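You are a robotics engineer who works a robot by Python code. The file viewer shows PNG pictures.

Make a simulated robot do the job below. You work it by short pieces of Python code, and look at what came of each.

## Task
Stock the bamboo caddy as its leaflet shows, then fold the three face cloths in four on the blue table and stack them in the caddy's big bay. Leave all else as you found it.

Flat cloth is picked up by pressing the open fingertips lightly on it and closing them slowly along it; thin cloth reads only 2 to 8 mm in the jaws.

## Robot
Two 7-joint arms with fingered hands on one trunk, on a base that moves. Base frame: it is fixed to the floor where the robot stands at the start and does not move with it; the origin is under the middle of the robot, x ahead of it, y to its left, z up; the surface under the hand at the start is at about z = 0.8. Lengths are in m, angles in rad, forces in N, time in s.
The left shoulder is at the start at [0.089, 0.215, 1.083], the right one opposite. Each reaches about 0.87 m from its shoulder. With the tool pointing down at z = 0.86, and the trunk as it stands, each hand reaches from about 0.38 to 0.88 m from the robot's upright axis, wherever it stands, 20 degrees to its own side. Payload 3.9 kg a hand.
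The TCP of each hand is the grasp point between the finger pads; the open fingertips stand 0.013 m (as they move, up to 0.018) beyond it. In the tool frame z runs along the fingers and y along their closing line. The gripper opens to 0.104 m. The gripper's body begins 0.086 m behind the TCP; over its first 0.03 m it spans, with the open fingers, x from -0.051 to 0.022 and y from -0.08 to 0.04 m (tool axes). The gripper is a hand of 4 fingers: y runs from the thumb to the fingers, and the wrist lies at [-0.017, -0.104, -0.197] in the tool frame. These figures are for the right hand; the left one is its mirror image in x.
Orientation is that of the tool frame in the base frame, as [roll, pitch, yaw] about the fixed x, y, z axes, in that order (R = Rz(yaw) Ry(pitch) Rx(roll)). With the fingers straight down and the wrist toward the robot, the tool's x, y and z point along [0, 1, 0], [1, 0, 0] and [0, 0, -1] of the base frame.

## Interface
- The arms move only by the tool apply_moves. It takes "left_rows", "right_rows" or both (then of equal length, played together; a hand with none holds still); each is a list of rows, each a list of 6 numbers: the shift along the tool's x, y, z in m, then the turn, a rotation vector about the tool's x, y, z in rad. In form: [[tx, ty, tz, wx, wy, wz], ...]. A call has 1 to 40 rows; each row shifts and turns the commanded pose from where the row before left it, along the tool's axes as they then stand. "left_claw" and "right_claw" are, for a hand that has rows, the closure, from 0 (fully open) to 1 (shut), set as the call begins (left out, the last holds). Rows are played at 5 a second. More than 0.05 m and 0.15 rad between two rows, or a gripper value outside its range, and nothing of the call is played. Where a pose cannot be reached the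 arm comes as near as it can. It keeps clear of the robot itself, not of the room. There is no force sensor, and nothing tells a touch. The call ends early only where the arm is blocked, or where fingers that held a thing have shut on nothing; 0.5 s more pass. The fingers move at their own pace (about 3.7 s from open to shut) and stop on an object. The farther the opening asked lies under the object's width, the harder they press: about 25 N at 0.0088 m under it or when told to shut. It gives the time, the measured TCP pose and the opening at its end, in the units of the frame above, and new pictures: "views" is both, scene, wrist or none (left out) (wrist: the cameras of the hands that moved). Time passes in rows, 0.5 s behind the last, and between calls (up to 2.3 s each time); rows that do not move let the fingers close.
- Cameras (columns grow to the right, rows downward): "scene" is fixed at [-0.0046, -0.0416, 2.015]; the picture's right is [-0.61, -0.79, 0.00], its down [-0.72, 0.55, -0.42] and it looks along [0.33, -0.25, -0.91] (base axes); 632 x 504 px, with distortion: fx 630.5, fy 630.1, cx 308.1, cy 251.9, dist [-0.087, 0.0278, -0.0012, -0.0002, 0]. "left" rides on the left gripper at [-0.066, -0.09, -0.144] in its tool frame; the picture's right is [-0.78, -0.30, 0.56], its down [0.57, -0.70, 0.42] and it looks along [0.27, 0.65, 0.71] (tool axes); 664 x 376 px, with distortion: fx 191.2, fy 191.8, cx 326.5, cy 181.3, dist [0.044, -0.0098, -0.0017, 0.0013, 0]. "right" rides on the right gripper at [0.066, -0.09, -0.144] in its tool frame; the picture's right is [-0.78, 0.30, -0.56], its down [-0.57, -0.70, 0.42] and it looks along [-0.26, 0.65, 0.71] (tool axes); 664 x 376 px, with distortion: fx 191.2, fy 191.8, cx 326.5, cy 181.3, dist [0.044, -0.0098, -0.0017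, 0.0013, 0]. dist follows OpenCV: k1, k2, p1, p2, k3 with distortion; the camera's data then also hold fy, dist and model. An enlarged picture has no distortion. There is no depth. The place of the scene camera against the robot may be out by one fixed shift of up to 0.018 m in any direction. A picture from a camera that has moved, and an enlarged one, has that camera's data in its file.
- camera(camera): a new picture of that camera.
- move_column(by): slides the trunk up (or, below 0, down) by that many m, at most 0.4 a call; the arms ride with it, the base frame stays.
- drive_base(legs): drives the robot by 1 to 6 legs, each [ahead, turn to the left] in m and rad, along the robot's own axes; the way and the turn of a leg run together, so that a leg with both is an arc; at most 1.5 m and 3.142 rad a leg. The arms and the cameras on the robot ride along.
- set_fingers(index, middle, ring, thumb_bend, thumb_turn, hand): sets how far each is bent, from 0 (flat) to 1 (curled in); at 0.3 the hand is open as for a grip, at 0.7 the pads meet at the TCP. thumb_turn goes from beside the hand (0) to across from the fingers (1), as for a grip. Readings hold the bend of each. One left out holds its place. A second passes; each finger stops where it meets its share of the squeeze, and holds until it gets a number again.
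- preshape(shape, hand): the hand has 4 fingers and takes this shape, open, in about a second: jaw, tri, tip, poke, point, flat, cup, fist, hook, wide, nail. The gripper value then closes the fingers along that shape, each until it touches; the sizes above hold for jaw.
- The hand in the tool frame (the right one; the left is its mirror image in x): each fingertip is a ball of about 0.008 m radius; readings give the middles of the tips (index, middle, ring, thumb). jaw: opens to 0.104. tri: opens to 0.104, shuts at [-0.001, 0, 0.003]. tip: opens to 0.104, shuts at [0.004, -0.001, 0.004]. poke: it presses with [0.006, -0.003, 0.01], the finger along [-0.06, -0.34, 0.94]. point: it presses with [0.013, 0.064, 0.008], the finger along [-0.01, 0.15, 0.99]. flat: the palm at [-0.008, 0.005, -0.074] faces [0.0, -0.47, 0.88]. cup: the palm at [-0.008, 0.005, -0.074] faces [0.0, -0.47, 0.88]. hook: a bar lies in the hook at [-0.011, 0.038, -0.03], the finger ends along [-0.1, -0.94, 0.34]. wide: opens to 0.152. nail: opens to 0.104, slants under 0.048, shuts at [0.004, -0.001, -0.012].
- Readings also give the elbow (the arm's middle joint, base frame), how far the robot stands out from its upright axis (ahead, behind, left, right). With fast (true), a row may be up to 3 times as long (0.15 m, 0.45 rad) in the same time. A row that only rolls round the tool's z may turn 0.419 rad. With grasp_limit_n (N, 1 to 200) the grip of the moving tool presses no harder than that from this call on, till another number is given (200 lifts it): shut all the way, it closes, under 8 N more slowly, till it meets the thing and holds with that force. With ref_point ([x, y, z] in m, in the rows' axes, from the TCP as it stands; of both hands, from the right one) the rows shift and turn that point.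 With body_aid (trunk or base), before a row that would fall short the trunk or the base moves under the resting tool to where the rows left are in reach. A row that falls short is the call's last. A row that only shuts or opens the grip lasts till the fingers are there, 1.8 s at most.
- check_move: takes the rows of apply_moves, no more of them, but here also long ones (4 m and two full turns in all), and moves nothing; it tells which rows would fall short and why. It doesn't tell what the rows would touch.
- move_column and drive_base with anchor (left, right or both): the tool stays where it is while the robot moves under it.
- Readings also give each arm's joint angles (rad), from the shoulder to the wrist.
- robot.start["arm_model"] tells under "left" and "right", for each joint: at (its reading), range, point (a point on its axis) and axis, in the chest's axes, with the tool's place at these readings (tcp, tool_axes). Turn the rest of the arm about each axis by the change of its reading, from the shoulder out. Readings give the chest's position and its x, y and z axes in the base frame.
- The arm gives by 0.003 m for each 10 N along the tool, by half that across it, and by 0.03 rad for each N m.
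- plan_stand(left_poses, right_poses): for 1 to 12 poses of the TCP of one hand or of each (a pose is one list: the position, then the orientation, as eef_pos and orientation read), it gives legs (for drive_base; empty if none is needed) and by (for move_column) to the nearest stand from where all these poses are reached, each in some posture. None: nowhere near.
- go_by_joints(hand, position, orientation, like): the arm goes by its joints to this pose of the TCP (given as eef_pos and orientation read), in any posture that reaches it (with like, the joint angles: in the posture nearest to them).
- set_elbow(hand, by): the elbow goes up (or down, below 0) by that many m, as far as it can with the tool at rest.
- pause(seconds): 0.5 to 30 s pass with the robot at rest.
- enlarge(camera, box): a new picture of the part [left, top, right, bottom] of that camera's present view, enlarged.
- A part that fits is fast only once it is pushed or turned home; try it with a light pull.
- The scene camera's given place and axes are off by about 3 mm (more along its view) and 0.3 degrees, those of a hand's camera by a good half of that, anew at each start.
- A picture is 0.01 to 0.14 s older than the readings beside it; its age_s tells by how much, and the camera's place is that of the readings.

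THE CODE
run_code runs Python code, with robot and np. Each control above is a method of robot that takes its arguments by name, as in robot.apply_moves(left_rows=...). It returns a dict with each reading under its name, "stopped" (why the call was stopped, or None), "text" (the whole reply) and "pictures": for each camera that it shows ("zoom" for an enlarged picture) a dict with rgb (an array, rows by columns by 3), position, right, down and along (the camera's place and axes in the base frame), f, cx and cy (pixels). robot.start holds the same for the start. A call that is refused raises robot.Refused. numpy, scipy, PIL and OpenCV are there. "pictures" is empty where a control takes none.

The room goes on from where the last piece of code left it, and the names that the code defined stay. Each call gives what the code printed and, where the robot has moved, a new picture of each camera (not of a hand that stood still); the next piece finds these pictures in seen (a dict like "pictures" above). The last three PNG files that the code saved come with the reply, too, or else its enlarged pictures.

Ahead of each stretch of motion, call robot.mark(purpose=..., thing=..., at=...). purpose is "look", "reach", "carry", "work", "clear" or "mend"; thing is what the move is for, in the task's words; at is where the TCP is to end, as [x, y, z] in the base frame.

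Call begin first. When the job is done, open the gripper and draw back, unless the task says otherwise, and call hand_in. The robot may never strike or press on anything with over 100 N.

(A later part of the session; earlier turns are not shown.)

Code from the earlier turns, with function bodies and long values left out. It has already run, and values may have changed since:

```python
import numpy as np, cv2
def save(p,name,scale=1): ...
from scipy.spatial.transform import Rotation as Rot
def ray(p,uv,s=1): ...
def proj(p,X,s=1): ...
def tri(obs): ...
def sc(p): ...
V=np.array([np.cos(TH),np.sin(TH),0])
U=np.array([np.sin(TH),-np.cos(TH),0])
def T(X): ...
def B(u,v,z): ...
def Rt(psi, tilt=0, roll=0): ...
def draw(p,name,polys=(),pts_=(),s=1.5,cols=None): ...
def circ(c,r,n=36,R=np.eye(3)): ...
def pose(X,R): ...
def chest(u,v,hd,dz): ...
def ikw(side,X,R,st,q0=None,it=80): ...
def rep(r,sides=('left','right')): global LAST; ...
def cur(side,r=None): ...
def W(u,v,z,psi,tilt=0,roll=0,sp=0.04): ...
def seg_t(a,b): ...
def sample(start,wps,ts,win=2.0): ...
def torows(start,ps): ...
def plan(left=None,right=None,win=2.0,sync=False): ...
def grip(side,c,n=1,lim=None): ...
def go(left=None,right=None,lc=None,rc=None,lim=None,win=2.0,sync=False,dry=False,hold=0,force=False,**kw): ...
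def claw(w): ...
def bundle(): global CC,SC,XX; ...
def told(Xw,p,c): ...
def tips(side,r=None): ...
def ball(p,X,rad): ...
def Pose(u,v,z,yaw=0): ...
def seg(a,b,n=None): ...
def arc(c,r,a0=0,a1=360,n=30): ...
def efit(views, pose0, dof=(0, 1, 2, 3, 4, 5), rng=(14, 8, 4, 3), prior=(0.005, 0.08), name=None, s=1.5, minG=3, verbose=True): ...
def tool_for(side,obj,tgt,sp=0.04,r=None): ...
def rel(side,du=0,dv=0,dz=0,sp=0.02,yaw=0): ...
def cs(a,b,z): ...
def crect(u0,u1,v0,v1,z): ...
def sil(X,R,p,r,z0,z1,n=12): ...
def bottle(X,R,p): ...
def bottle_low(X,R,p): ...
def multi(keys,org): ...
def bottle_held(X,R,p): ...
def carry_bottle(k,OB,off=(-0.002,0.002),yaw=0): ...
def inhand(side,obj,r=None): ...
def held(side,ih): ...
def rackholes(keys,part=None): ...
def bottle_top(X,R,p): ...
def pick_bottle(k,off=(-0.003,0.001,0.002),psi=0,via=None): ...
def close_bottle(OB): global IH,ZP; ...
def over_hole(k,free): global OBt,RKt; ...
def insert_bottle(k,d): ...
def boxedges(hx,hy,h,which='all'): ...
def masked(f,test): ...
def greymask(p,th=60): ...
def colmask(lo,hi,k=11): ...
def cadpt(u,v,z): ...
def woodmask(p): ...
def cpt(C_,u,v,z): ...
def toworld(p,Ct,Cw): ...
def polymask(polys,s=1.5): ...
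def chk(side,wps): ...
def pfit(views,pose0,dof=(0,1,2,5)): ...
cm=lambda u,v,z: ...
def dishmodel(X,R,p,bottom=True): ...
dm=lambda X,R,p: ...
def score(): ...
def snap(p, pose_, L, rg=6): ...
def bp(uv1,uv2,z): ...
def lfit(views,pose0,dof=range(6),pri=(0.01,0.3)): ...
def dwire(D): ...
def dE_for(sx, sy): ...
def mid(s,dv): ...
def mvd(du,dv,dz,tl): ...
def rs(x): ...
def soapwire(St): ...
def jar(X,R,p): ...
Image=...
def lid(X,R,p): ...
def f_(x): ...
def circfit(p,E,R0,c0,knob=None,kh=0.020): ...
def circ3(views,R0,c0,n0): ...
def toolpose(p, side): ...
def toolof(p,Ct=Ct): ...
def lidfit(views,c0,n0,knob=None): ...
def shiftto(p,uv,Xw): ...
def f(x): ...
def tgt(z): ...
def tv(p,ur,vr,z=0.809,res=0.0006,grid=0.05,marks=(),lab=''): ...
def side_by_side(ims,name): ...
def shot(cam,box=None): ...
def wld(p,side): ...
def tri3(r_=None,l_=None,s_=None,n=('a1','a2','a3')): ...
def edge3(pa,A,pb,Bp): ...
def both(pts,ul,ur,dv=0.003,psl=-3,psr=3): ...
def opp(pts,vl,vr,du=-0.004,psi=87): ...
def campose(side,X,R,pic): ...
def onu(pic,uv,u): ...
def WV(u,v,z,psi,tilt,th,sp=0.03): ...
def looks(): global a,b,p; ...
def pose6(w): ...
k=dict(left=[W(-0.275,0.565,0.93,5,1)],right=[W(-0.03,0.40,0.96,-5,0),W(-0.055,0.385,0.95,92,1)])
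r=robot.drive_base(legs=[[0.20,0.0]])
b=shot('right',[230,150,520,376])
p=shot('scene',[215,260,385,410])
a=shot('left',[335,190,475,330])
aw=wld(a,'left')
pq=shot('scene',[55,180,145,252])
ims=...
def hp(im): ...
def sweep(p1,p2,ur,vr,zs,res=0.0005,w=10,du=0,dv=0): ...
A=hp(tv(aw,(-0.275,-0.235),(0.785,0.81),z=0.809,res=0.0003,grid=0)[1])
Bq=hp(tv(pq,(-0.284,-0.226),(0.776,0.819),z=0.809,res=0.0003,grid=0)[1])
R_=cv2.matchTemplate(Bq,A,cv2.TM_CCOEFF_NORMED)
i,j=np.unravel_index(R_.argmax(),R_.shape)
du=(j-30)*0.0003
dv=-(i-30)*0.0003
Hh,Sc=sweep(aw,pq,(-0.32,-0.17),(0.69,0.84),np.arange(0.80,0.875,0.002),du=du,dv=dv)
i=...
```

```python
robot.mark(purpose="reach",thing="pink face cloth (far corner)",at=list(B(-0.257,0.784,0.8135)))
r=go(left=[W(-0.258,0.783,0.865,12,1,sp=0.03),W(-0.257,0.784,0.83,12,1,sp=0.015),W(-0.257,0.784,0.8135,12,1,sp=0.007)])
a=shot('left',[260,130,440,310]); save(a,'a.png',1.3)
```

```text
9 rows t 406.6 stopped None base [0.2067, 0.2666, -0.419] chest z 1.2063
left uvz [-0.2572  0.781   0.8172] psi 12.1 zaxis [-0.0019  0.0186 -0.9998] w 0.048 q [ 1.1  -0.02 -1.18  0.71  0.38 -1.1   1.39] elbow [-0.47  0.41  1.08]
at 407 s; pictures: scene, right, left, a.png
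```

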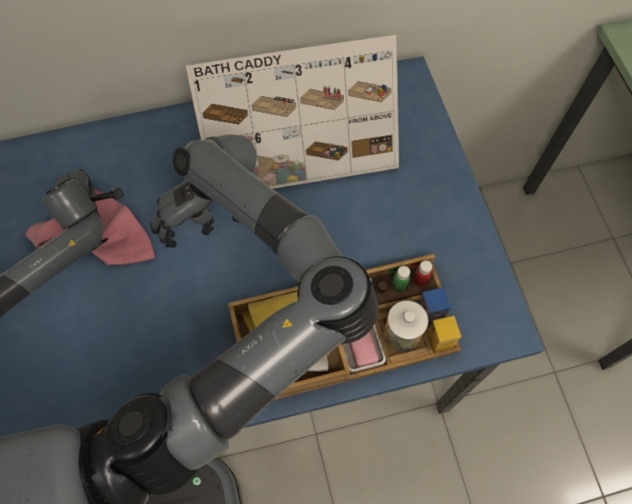

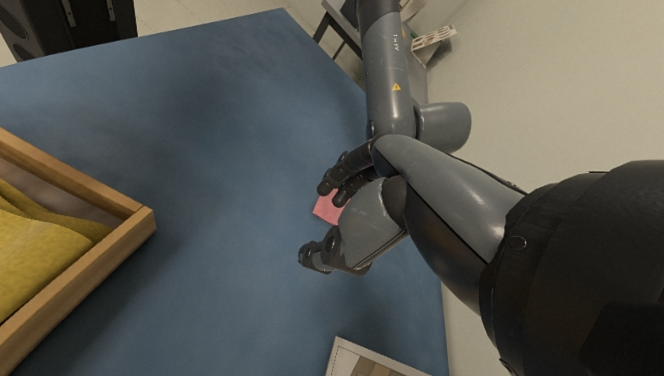

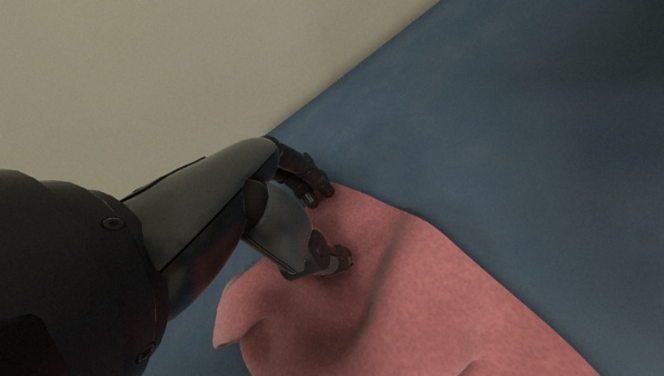

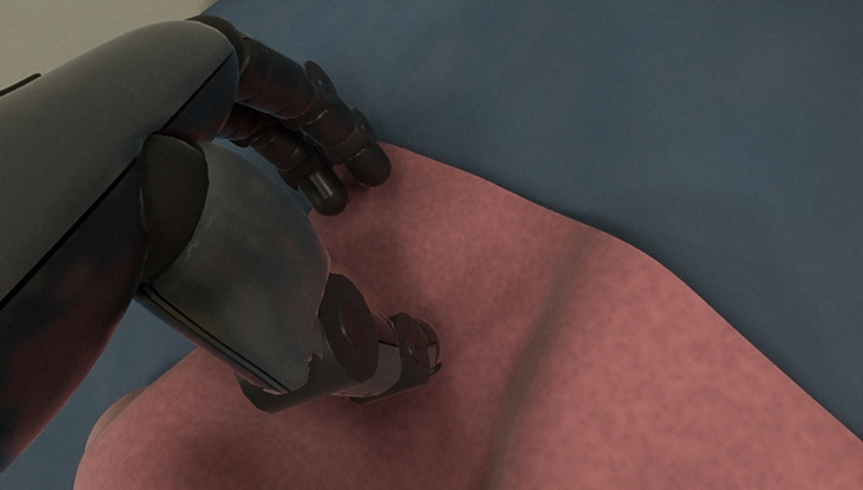

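```python
r=grip('left',1.0,10)
k=dict(left=[WV(-0.257,0.784,0.835,4,1,-8,0.012),WV(-0.257,0.786,0.85,-15,1,-28,0.02)],right=[W(-0.10,0.61,0.915,95,1),W(-0.165,0.635,0.875,96,1,sp=0.03)],sync=True)
go(**k,dry=True)
robot.mark(purpose="reach",thing="pink face cloth (near corner)",at=list(B(-0.193,0.643,0.8135)))
r=go(**k); print(r['left_fingertips'])
pp=shot('scene',[10,165,180,301]); save(pp,'s.png',1.5)
a=shot('left',[230,130,560,376]); save(a,'a.png',1.5)
b=shot('right',[230,130,480,340]); save(b,'b.png',1.5)
```

```text
t 411.0 stopped None base [0.2067, 0.2666, -0.419] chest z 1.2062
left uvz [-0.2571  0.7808  0.8171] psi 12.1 zaxis [-0.0019  0.0186 -0.9998] w 0.0 q [ 1.1  -0.02 -1.18  0.71  0.38 -1.1   1.39] elbow [-0.47  0.41  1.08]
 tips [[-0.0068, 0.0007, 0.0045], [0.0107, 0.0063, 0.0048], [0.0293, -0.0056, -0.0638], [0.001, -0.0062, 0.0034]] [0.71, 0.7, 1.0, 0.7, 1.0]
7 rows; CHECK: every row is in reach
left fingertips at the last pose, as now bent (base frame): [[0.819, -0.09, 0.85], [0.833, -0.082, 0.841], [0.848, -0.032, 0.892], [0.818, -0.08, 0.846]]
right fingertips at the last pose, as now bent (base frame): [[0.649, -0.071, 0.872], [0.668, -0.079, 0.872], [0.674, -0.123, 0.929], [0.638, -0.138, 0.872]]
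7 rows t 412.7 stopped None base [0.2067, 0.2666, -0.419] chest z 1.2062
left uvz [-0.258   0.7865  0.8498] psi -12.9 zaxis [ 0.4695  0.0184 -0.8827] w 0.0 q [ 0.92  0.35 -1.06  1.14  0.72 -0.54  0.95] elbow [-0.59  0.41  1.05]
right uvz [-0.1652  0.6351  0.8751] psi 95.7 zaxis [-0.0118 -0.0082 -0.9999] w 0.0472 q [ 1.17  1.12 -1.35  1.61  2.16 -0.98 -1.22] elbow [0.09 0.37 1.2 ]
[[-0.0067, 0.002, 0.0037], [0.0115, 0.0062, 0.0037], [0.0293, -0.0056, -0.0638], [0.001, -0.0062, 0.0034]]
at 413 s; pictures: scene, right, left, s.png, a.png, b.png
```

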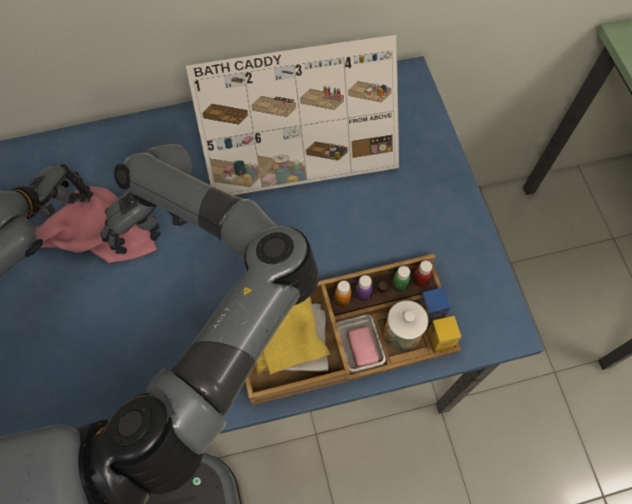

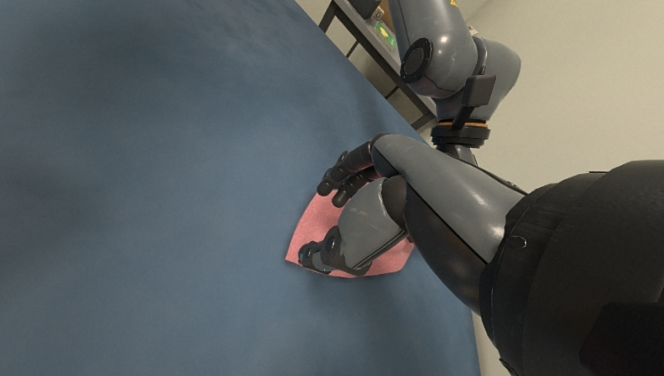

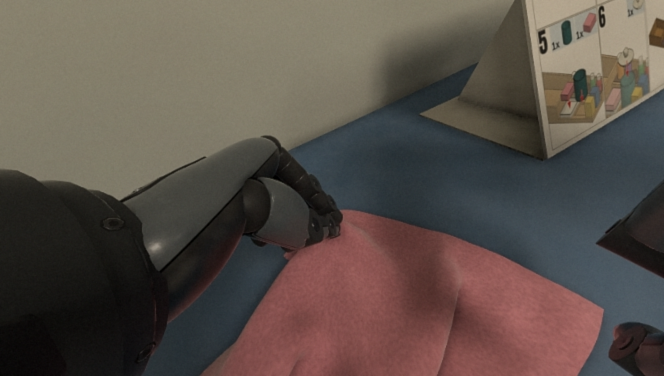

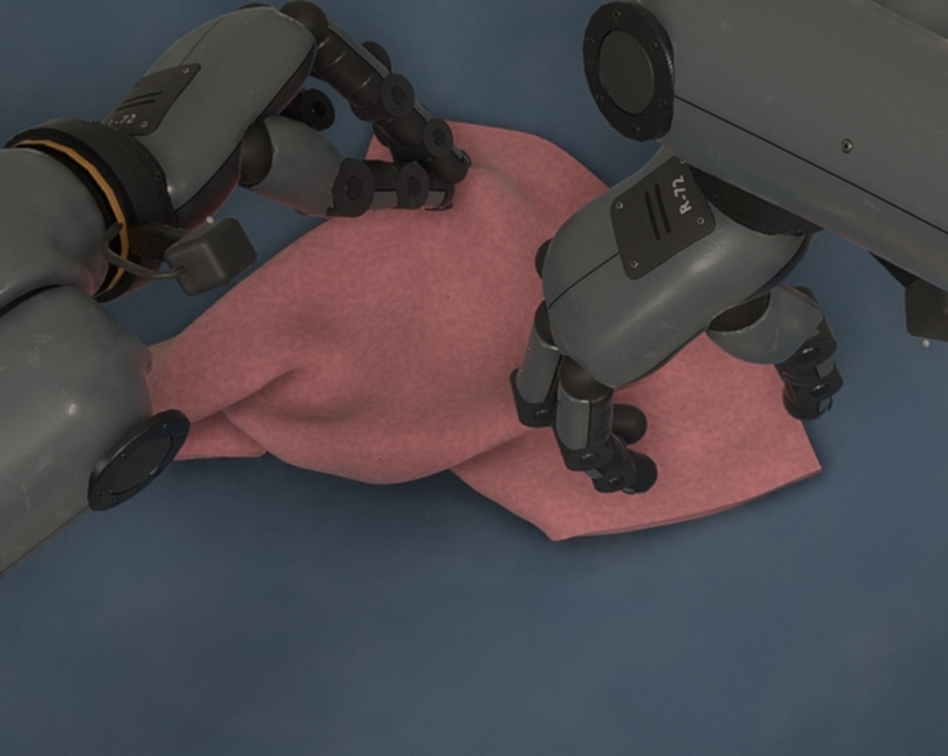

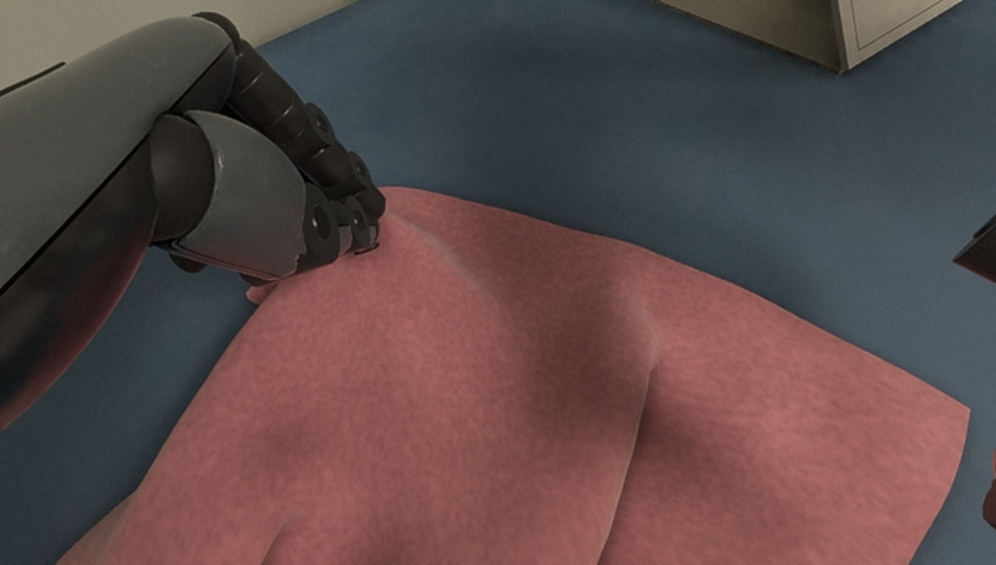

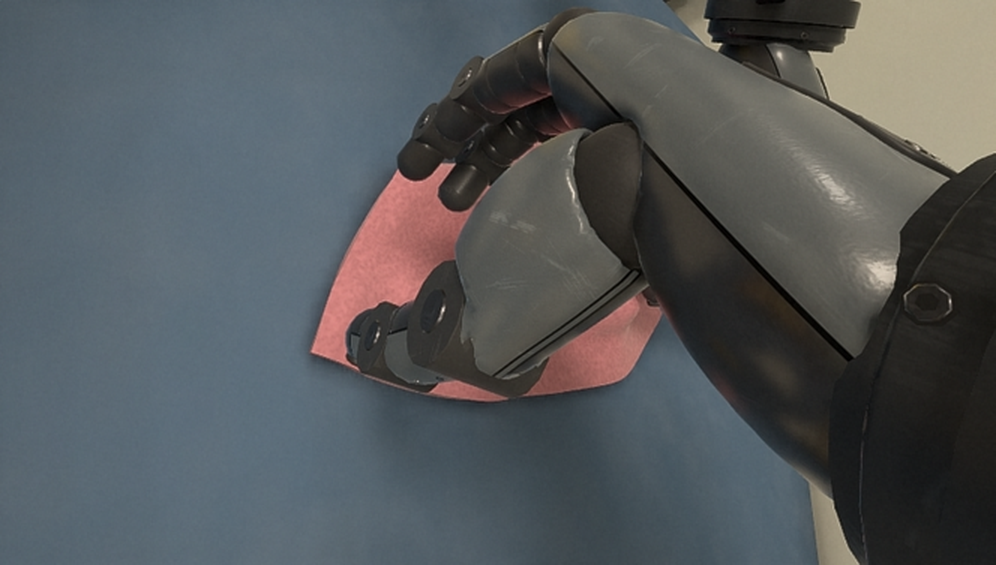

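```python
b=shot('right',[275,180,355,280]); bw=wld(b,'right'); save(b,'b.png',1.5)
a=shot('left',[470,230,640,376]); aw=wld(a,'left')
b2=shot('right',[270,170,430,290]); 
ims=[tv(wld(b2,'right'),(-0.27,-0.11),(0.59,0.75),z=0.809,res=0.0004,grid=0.02,lab='right')[0],tv(pp,(-0.27,-0.11),(0.59,0.75),z=0.809,res=0.0004,grid=0.02,lab='scene')[0],tv(aw,(-0.27,-0.11),(0.59,0.75),z=0.809,res=0.0004,grid=0.02,lab='left')[0]]
side_by_side(ims,'c.png')
p=shot('scene',[215,270,365,410]); tv(p,(-0.03,0.21),(0.26,0.50),z=0.855,res=0.0003,grid=0.02,lab='scene')[0].save('s.png')
```

```text
at 413 s; pictures: b.png, c.png, s.png
```

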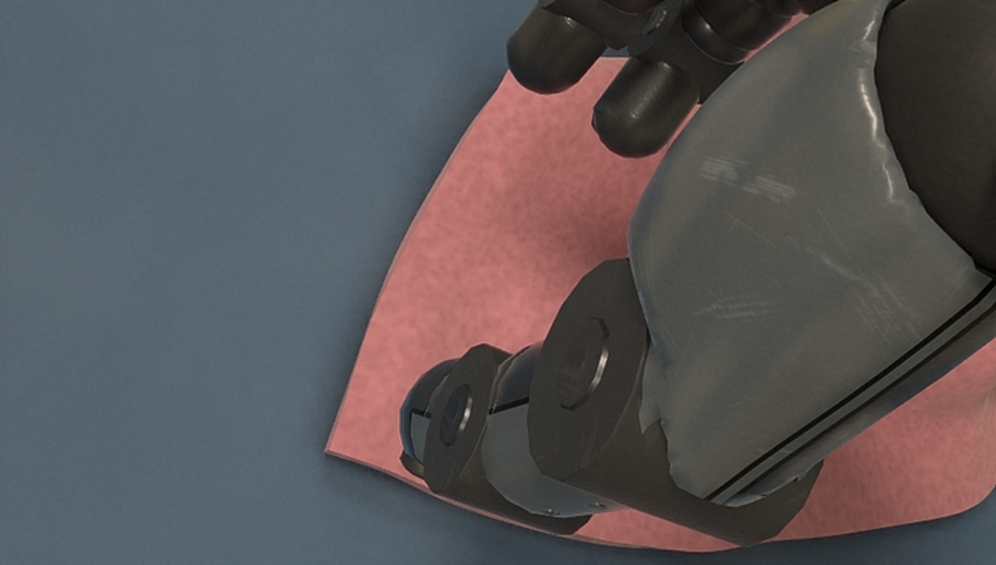

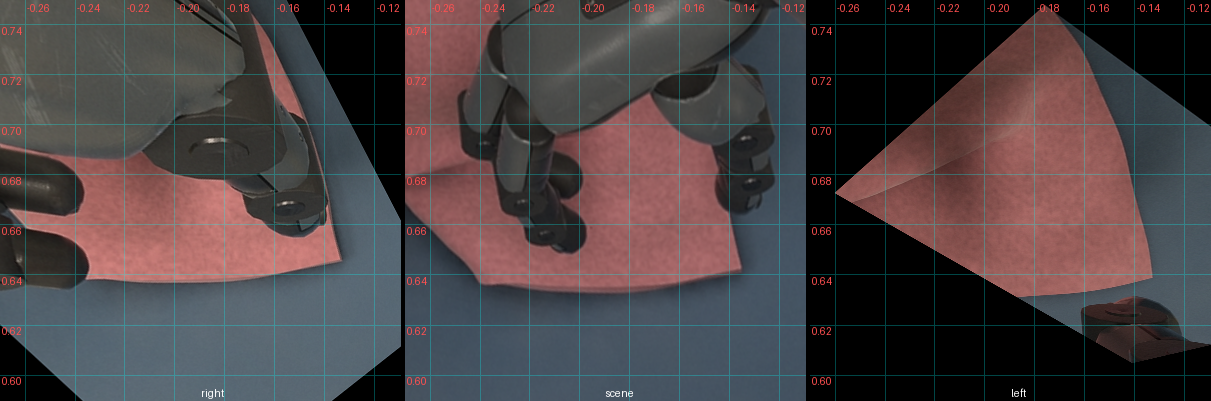

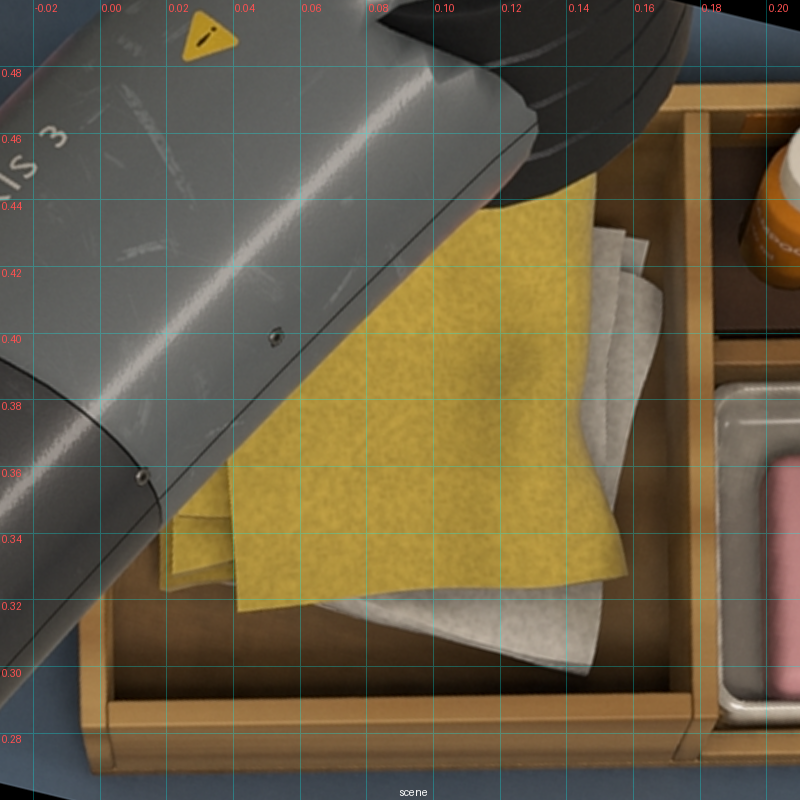

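```python
robot.mark(purpose="reach",thing="pink face cloth (near corner)",at=list(B(-0.185,0.658,0.8135)))
r=go(right=[W(-0.184,0.656,0.84,99,0.5,sp=0.02),W(-0.185,0.658,0.8135,99,0.5,sp=0.008)])
b=shot('right',[250,150,430,310]); save(b,'b.png',1.2)
r=grip('right',1.0,10)
pp=shot('scene',[10,165,180,301]); save(pp,'s.png',1.5)
a=shot('left',[330,150,660,376]); save(a,'a.png',1.5)
```

```text
8 rows t 414.8 stopped None base [0.2067, 0.2666, -0.419] chest z 1.2078
right uvz [-0.1854  0.6583  0.8147] psi 99.4 zaxis [-0.0168  0.0063 -0.9998] w 0.0488 q [ 1.11  0.91 -1.35  1.35  2.14 -1.   -1.37] elbow [0.05 0.4  1.16]
t 419.1 stopped None base [0.2067, 0.2666, -0.419] chest z 1.2078
right uvz [-0.1855  0.6581  0.8153] psi 99.3 zaxis [-0.0158  0.0065 -0.9999] w 0.0 q [ 1.12  0.91 -1.35  1.35  2.14 -1.   -1.37] elbow [0.05 0.4  1.16]
 tips [[0.0076, 0.0034, 0.0043], [-0.0109, 0.0025, 0.0044], [-0.0298, -0.0047, -0.0644], [0.0, -0.0137, 0.0041]] [0.7, 0.71, 1.0, 0.68, 1.0]
at 419 s; pictures: scene, right, b.png, s.png, a.png
```

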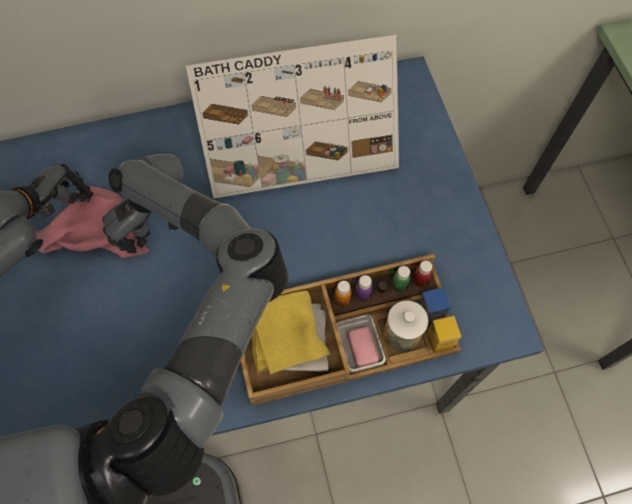

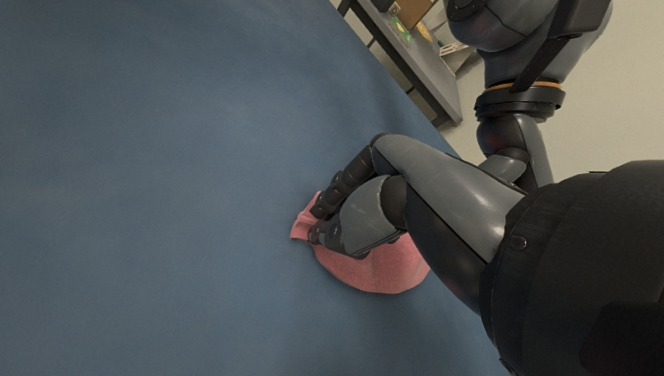

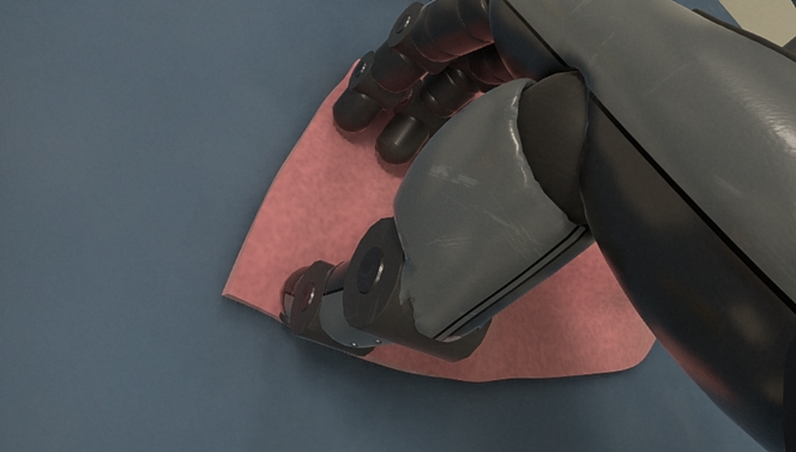

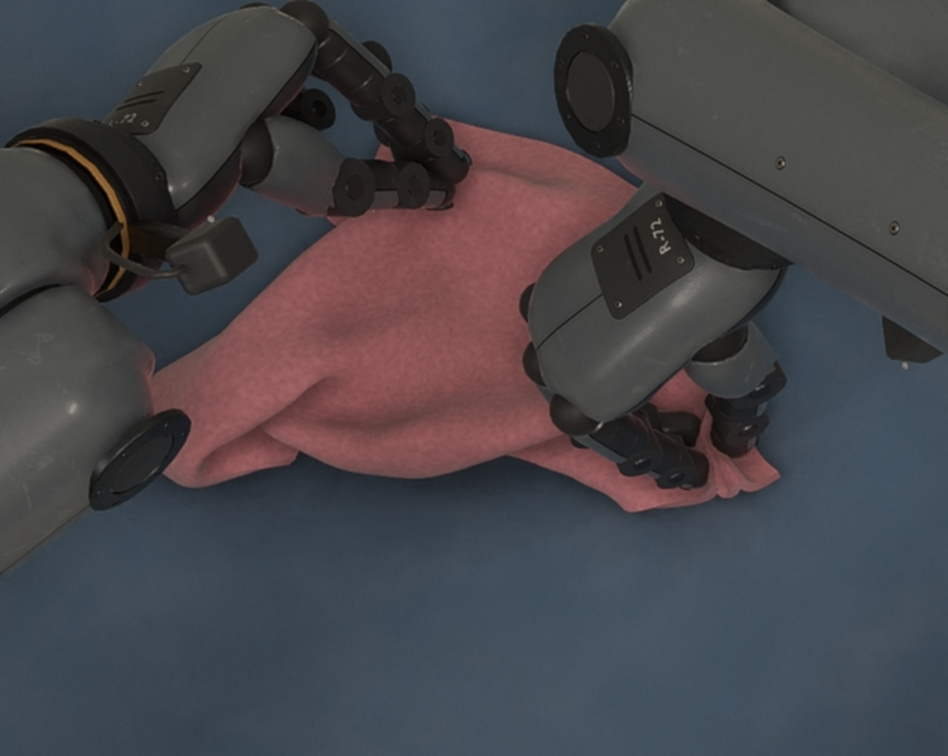

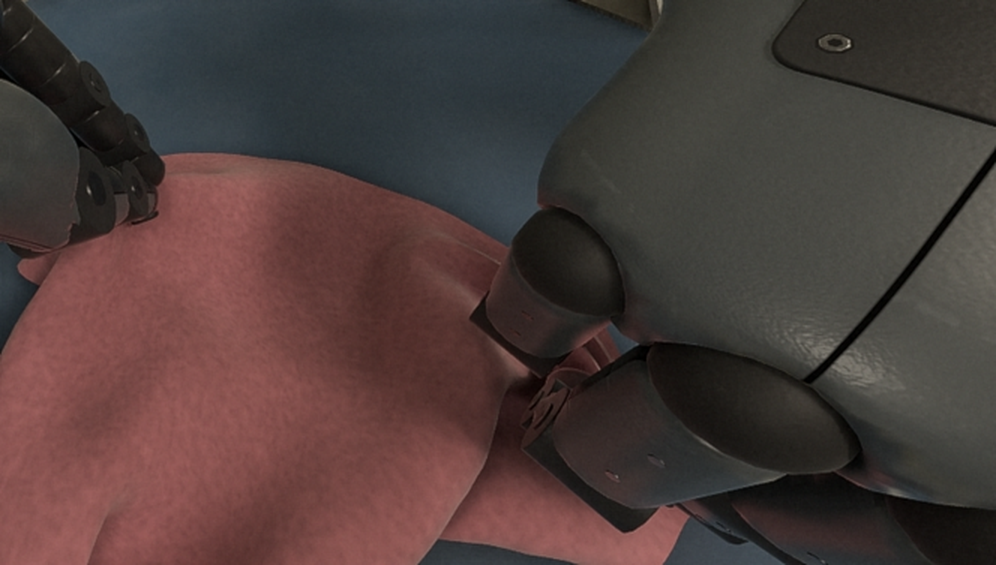

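```python
def WVU(u,v,z,psi,th,al,sp=0.03):
    return (B(u,v,z),Rot.from_rotvec(U*np.radians(al)).as_matrix()@Rot.from_rotvec(V*np.radians(th)).as_matrix()@Rt(psi,0,0),sp)
k=dict(left=[WVU(-0.265,0.786,0.88,-20,-32,-2,0.018),WVU(-0.32,0.76,0.97,-29,-38,-5,0.025),WVU(-0.425,0.735,1.075,-34,-42,-6,0.028)],
       right=[WVU(-0.20,0.632,0.872,96,-5,6,0.018),WVU(-0.295,0.585,0.97,91,-14,11,0.025),WVU(-0.42,0.555,1.075,87,-22,12,0.028)],sync=True)
go(**k,dry=True)
robot.mark(purpose="work",thing="pink face cloth (spread it out)",at=list(B(-0.42,0.645,1.075)))
r=go(**k); print(r['left_fingertips'],r['right_fingertips'])
pp=shot('scene',[0,120,200,330]); save(pp,'s.png',1.2)
a=shot('left',[230,130,660,376]); save(a,'a.png',1.5)
b=shot('right',[200,130,560,376]); save(b,'b.png',1.5)
```

```text
18 rows; CHECK: every row is in reach
left fingertips at the last pose, as now bent (base frame): [[0.839, 0.085, 1.076], [0.855, 0.088, 1.066], [0.885, 0.143, 1.101], [0.841, 0.094, 1.069]]
right fingertips at the last pose, as now bent (base frame): [[0.675, 0.164, 1.066], [0.69, 0.155, 1.07], [0.702, 0.171, 1.139], [0.672, 0.147, 1.075]]
18 rows t 423.2 stopped None base [0.2067, 0.2666, -0.419] chest z 1.2059
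left uvz [-0.4254  0.735   1.0738] psi -25.8 zaxis [ 0.6736 -0.0808 -0.7346] w 0.0 q [ 0.86  1.03 -0.66  1.69  1.82 -0.73  0.2 ] elbow [-0.76  0.35  1.14]
right uvz [-0.4206  0.5553  1.0728] psi 82.2 zaxis [ 0.3739  0.1895 -0.9079] w 0.0 q [ 1.83  0.72 -1.44  1.96  1.62 -1.13  0.11] elbow [-0.06  0.44  1.33]
[[-0.0067, 0.002, 0.0037], [0.0115, 0.0062, 0.0037], [0.0293, -0.0056, -0.0638], [-0.0003, -0.0056, 0.0032]] [[0.0071, 0.0037, 0.0046], [-0.0114, 0.0028, 0.0056], [-0.0298, -0.0047, -0.0644], [-0.0017, -0.0155, 0.0042]]
at 424 s; pictures: scene, right, left, s.png, a.png, b.png
```

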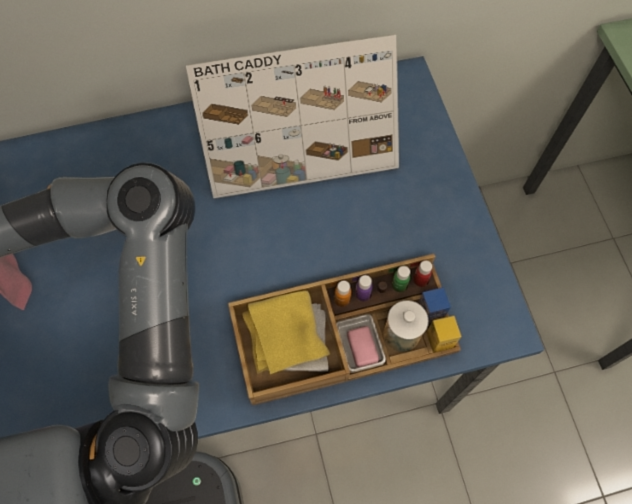

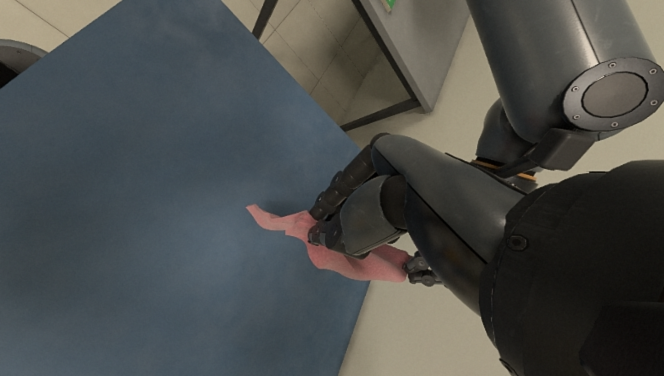

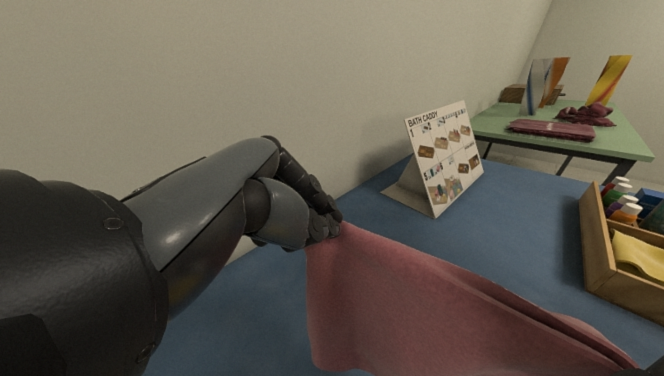

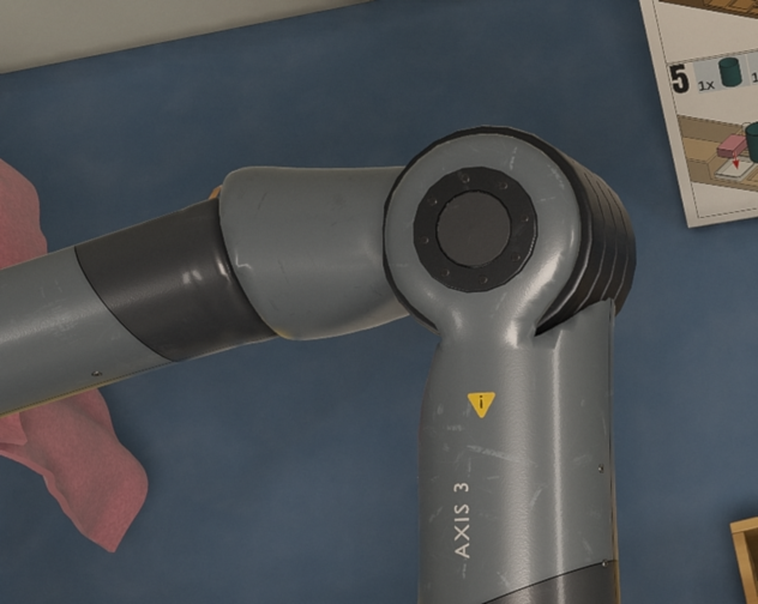

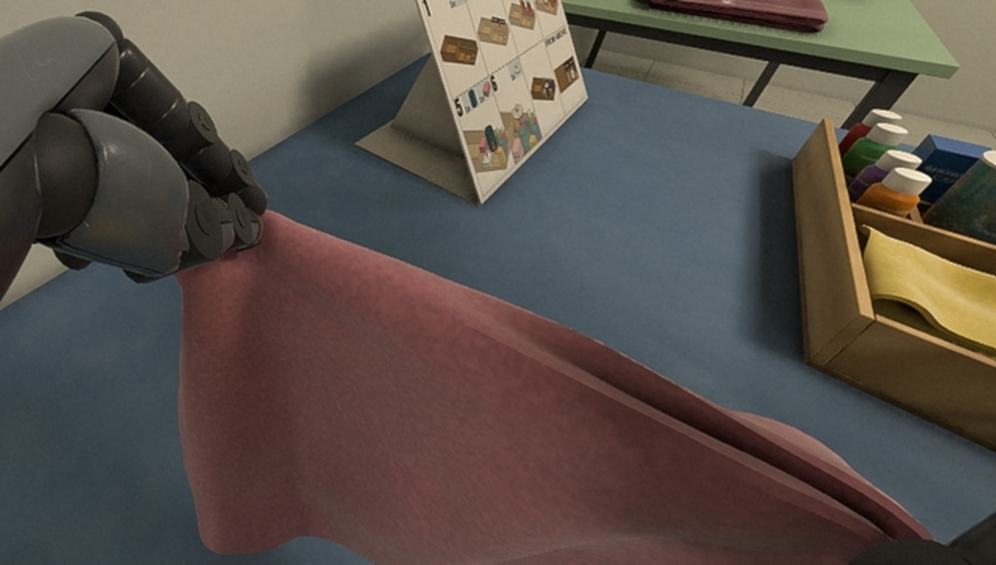

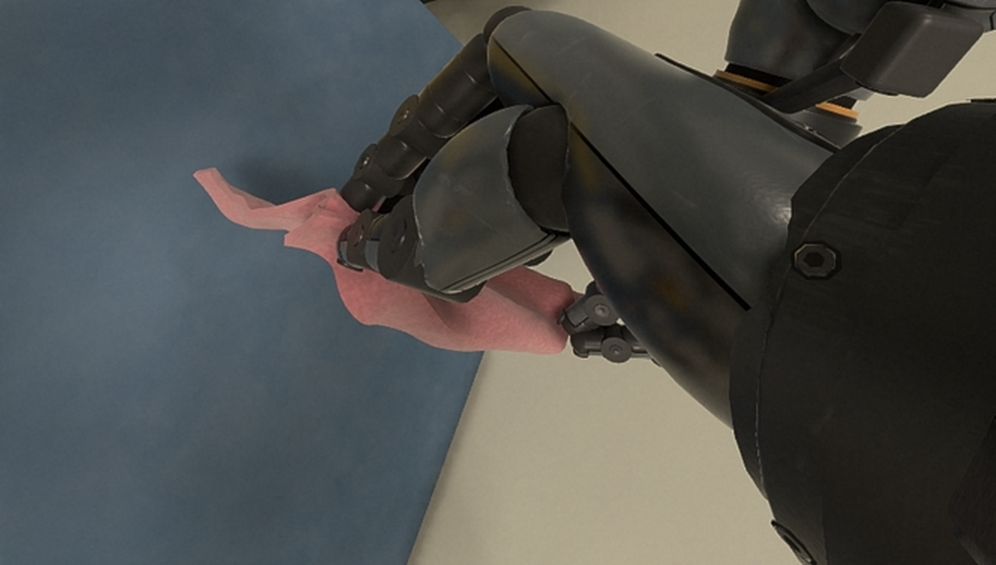

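```python
pp=shot('scene',[0,150,130,320]); save(pp,'s.png',1.5)
a=shot('left',[270,215,470,376]); save(a,'a.png',1.3)
b=shot('right',[230,180,450,320]); save(b,'b.png',1.5)
print(T(a['position']),T(b['position']))
```

```text
[-0.5187  0.6351  1.1949] [-0.3933  0.4524  1.2211]
at 427 s; pictures: s.png, a.png, b.png
```

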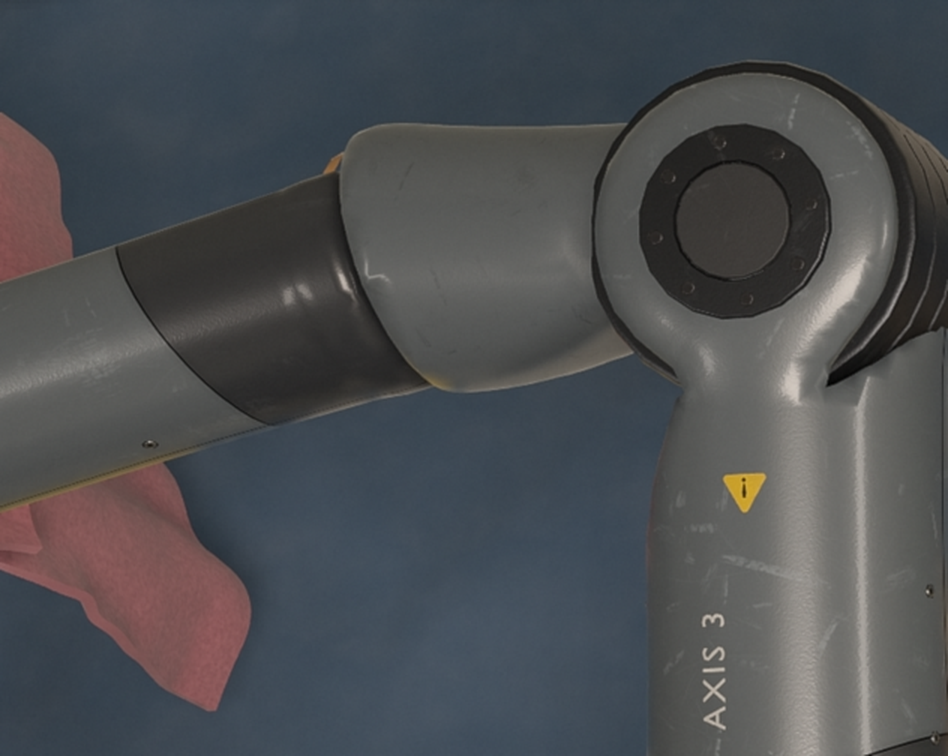

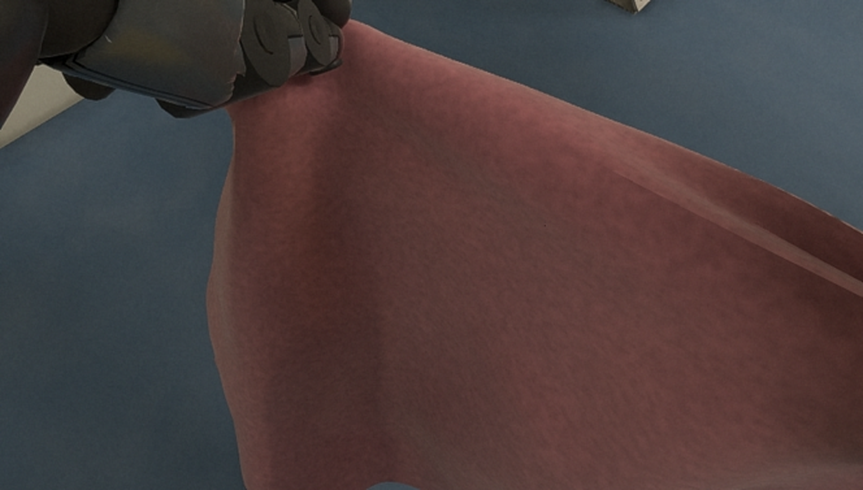

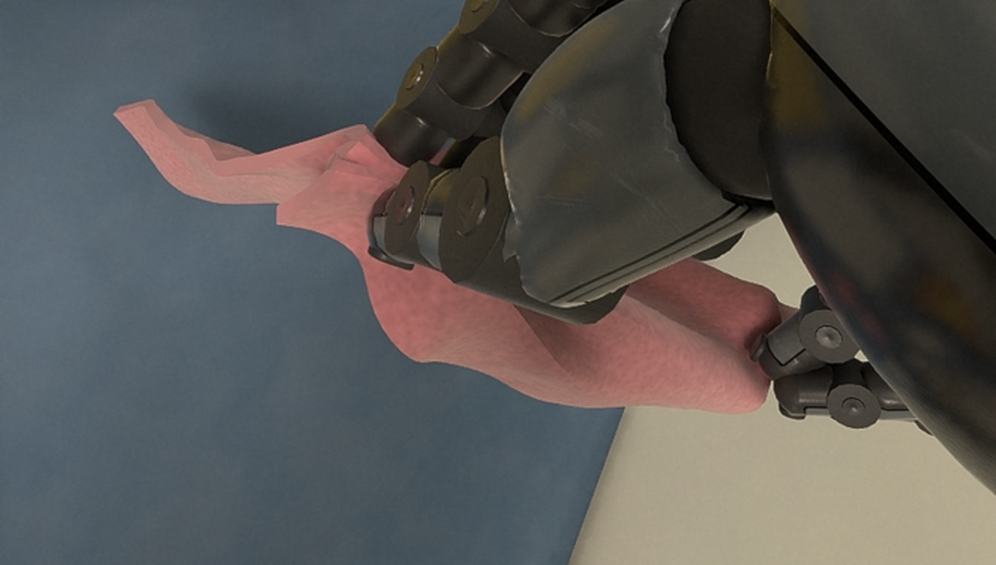

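```python
aw=wld(a,'left'); bw=wld(b,'right')
X,e=tri([(pp,(215,710),1.5),(bw,(115,112),1.5)]); print('near low',T(X),e)
X,e=tri([(pp,(40,552),1.5),(bw,(278,224),1.5)]); print('near top',T(X),e)
def onu(pic,uv,u,s=1.5):
    o,v=ray(pic,uv,s); t=(u-o@U)/(v@U); return T(o+t*v)
for u in (-0.46,-0.44,-0.42,-0.40): print(u,onu(aw,(208,300),u,1.3),onu(aw,(245,485),u,1.3),onu(aw,(390,483),u,1.3),'| scene',onu(pp,(60,170),u),onu(pp,(250,610),u))
a0=robot.camera(camera='left')['pictures']['left']; save(a0,'a.png',2)
im=a0['rgb'].astype(float); Image.fromarray(np.clip(im*1.8,0,255).astype(np.uint8)[200:,250:]).resize((414*3,176*3),Image.LANCZOS).save('a.png')
print(proj(wld(a0,'left'),np.array([B(-0.43,v,0.835) for v in (0.55,0.6,0.65,0.7,0.75,0.8)])))
```

```text
near low [-0.3955  0.5421  0.8777] [0.0009, 0.0009]
near top [-0.3874  0.5424  1.0539] [0.0019, 0.0019]
-0.46 [-0.46    0.7596  0.9264] [-0.46    0.754   0.7358] [-0.46   0.666  0.965] | scene [-0.46    0.8423  0.8663] [-0.46    0.6904  0.6645]
-0.44 [-0.44    0.801   0.8373] [-0.44    0.7935  0.5838] [-0.44    0.6764  0.8886] | scene [-0.44    0.8105  0.9108] [-0.44    0.6644  0.7169]
-0.42 [-0.42    0.8423  0.7481] [-0.42    0.833   0.4318] [-0.42    0.6869  0.8122] | scene [-0.42    0.7786  0.9553] [-0.42    0.6385  0.7693]
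-0.4 [-0.4     0.8837  0.659 ] [-0.4     0.8725  0.2798] [-0.4     0.6974  0.7358] | scene [-0.4     0.7468  0.9999] [-0.4     0.6126  0.8217]
[[468.2179 518.3488]
 [416.2992 455.9936]
 [376.0609 404.5956]
 [345.3878 364.7236]
 [321.4382 333.5248]
 [302.2021 308.5697]]
at 430 s; pictures: a.png
```

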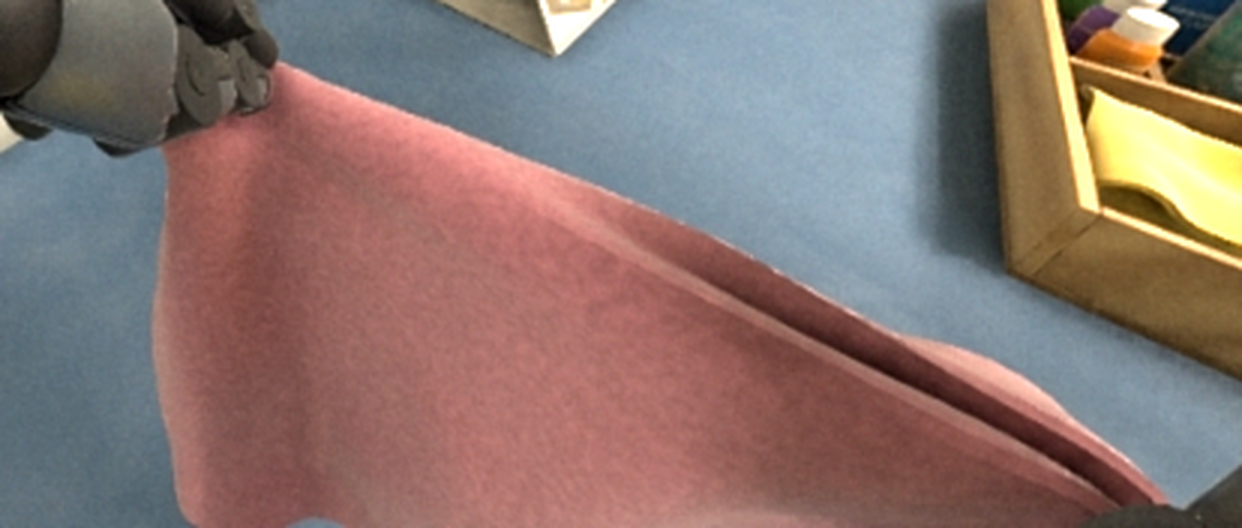

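```python
pts=[(-0.405,1.028,-42,-22),(-0.355,0.992,-40,-22),(-0.28,0.932,-34,-18),(-0.205,0.868,-18,-4),(-0.18,0.845,-8,2)]
als=[12,12,12,11,9]
k=dict(left=[WVU(u-0.006,0.735,z,-34,tl,-5,0.022) for u,z,tl,tr in pts],right=[WVU(u,0.555,z,87,tr,al,0.022) for (u,z,tl,tr),al in zip(pts,als)],sync=True)
go(**k,dry=True)
robot.mark(purpose="work",thing="pink face cloth (spread it out)",at=list(B(-0.18,0.645,0.845)))
r=go(**k); print(r['left_fingertips'],r['right_fingertips'])
pp=shot('scene',[0,160,200,330]); save(pp,'s.png',1.5)
a=shot('left',[130,130,560,376]); save(a,'a.png',1.5)
b=shot('right',[230,100,500,340]); save(b,'b.png',1.5)
```

```text
18 rows; CHECK: every row is in reach
left fingertips at the last pose, as now bent (base frame): [[0.743, -0.133, 0.842], [0.76, -0.127, 0.839], [0.779, -0.102, 0.903], [0.745, -0.123, 0.841]]
right fingertips at the last pose, as now bent (base frame): [[0.577, -0.055, 0.841], [0.592, -0.064, 0.843], [0.596, -0.075, 0.914], [0.576, -0.075, 0.842]]
18 rows t 434.2 stopped None base [0.2067, 0.2666, -0.419] chest z 1.2055
left uvz [-0.1871  0.7355  0.8444] psi -33.4 zaxis [ 0.1377 -0.0842 -0.9869] w 0.0 q [ 1.15  0.21 -1.26  1.06  0.94 -0.74  0.65] elbow [-0.53  0.43  1.1 ]
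right uvz [-0.1798  0.5557  0.8467] psi 87.2 zaxis [-0.0337  0.1603 -0.9865] w 0.0 q [ 1.26  1.38 -1.7   2.13  1.84 -0.4  -0.9 ] elbow [0.13 0.32 1.24]
[[-0.0067, 0.002, 0.0037], [0.0115, 0.0062, 0.0037], [0.0293, -0.0056, -0.0638], [0.0007, -0.0063, 0.0036]] [[0.0067, 0.0036, 0.0045], [-0.0113, 0.0032, 0.0047], [-0.0298, -0.0047, -0.0644], [-0.0008, -0.0142, 0.0041]]
at 434 s; pictures: scene, right, left, s.png, a.png, b.png
```

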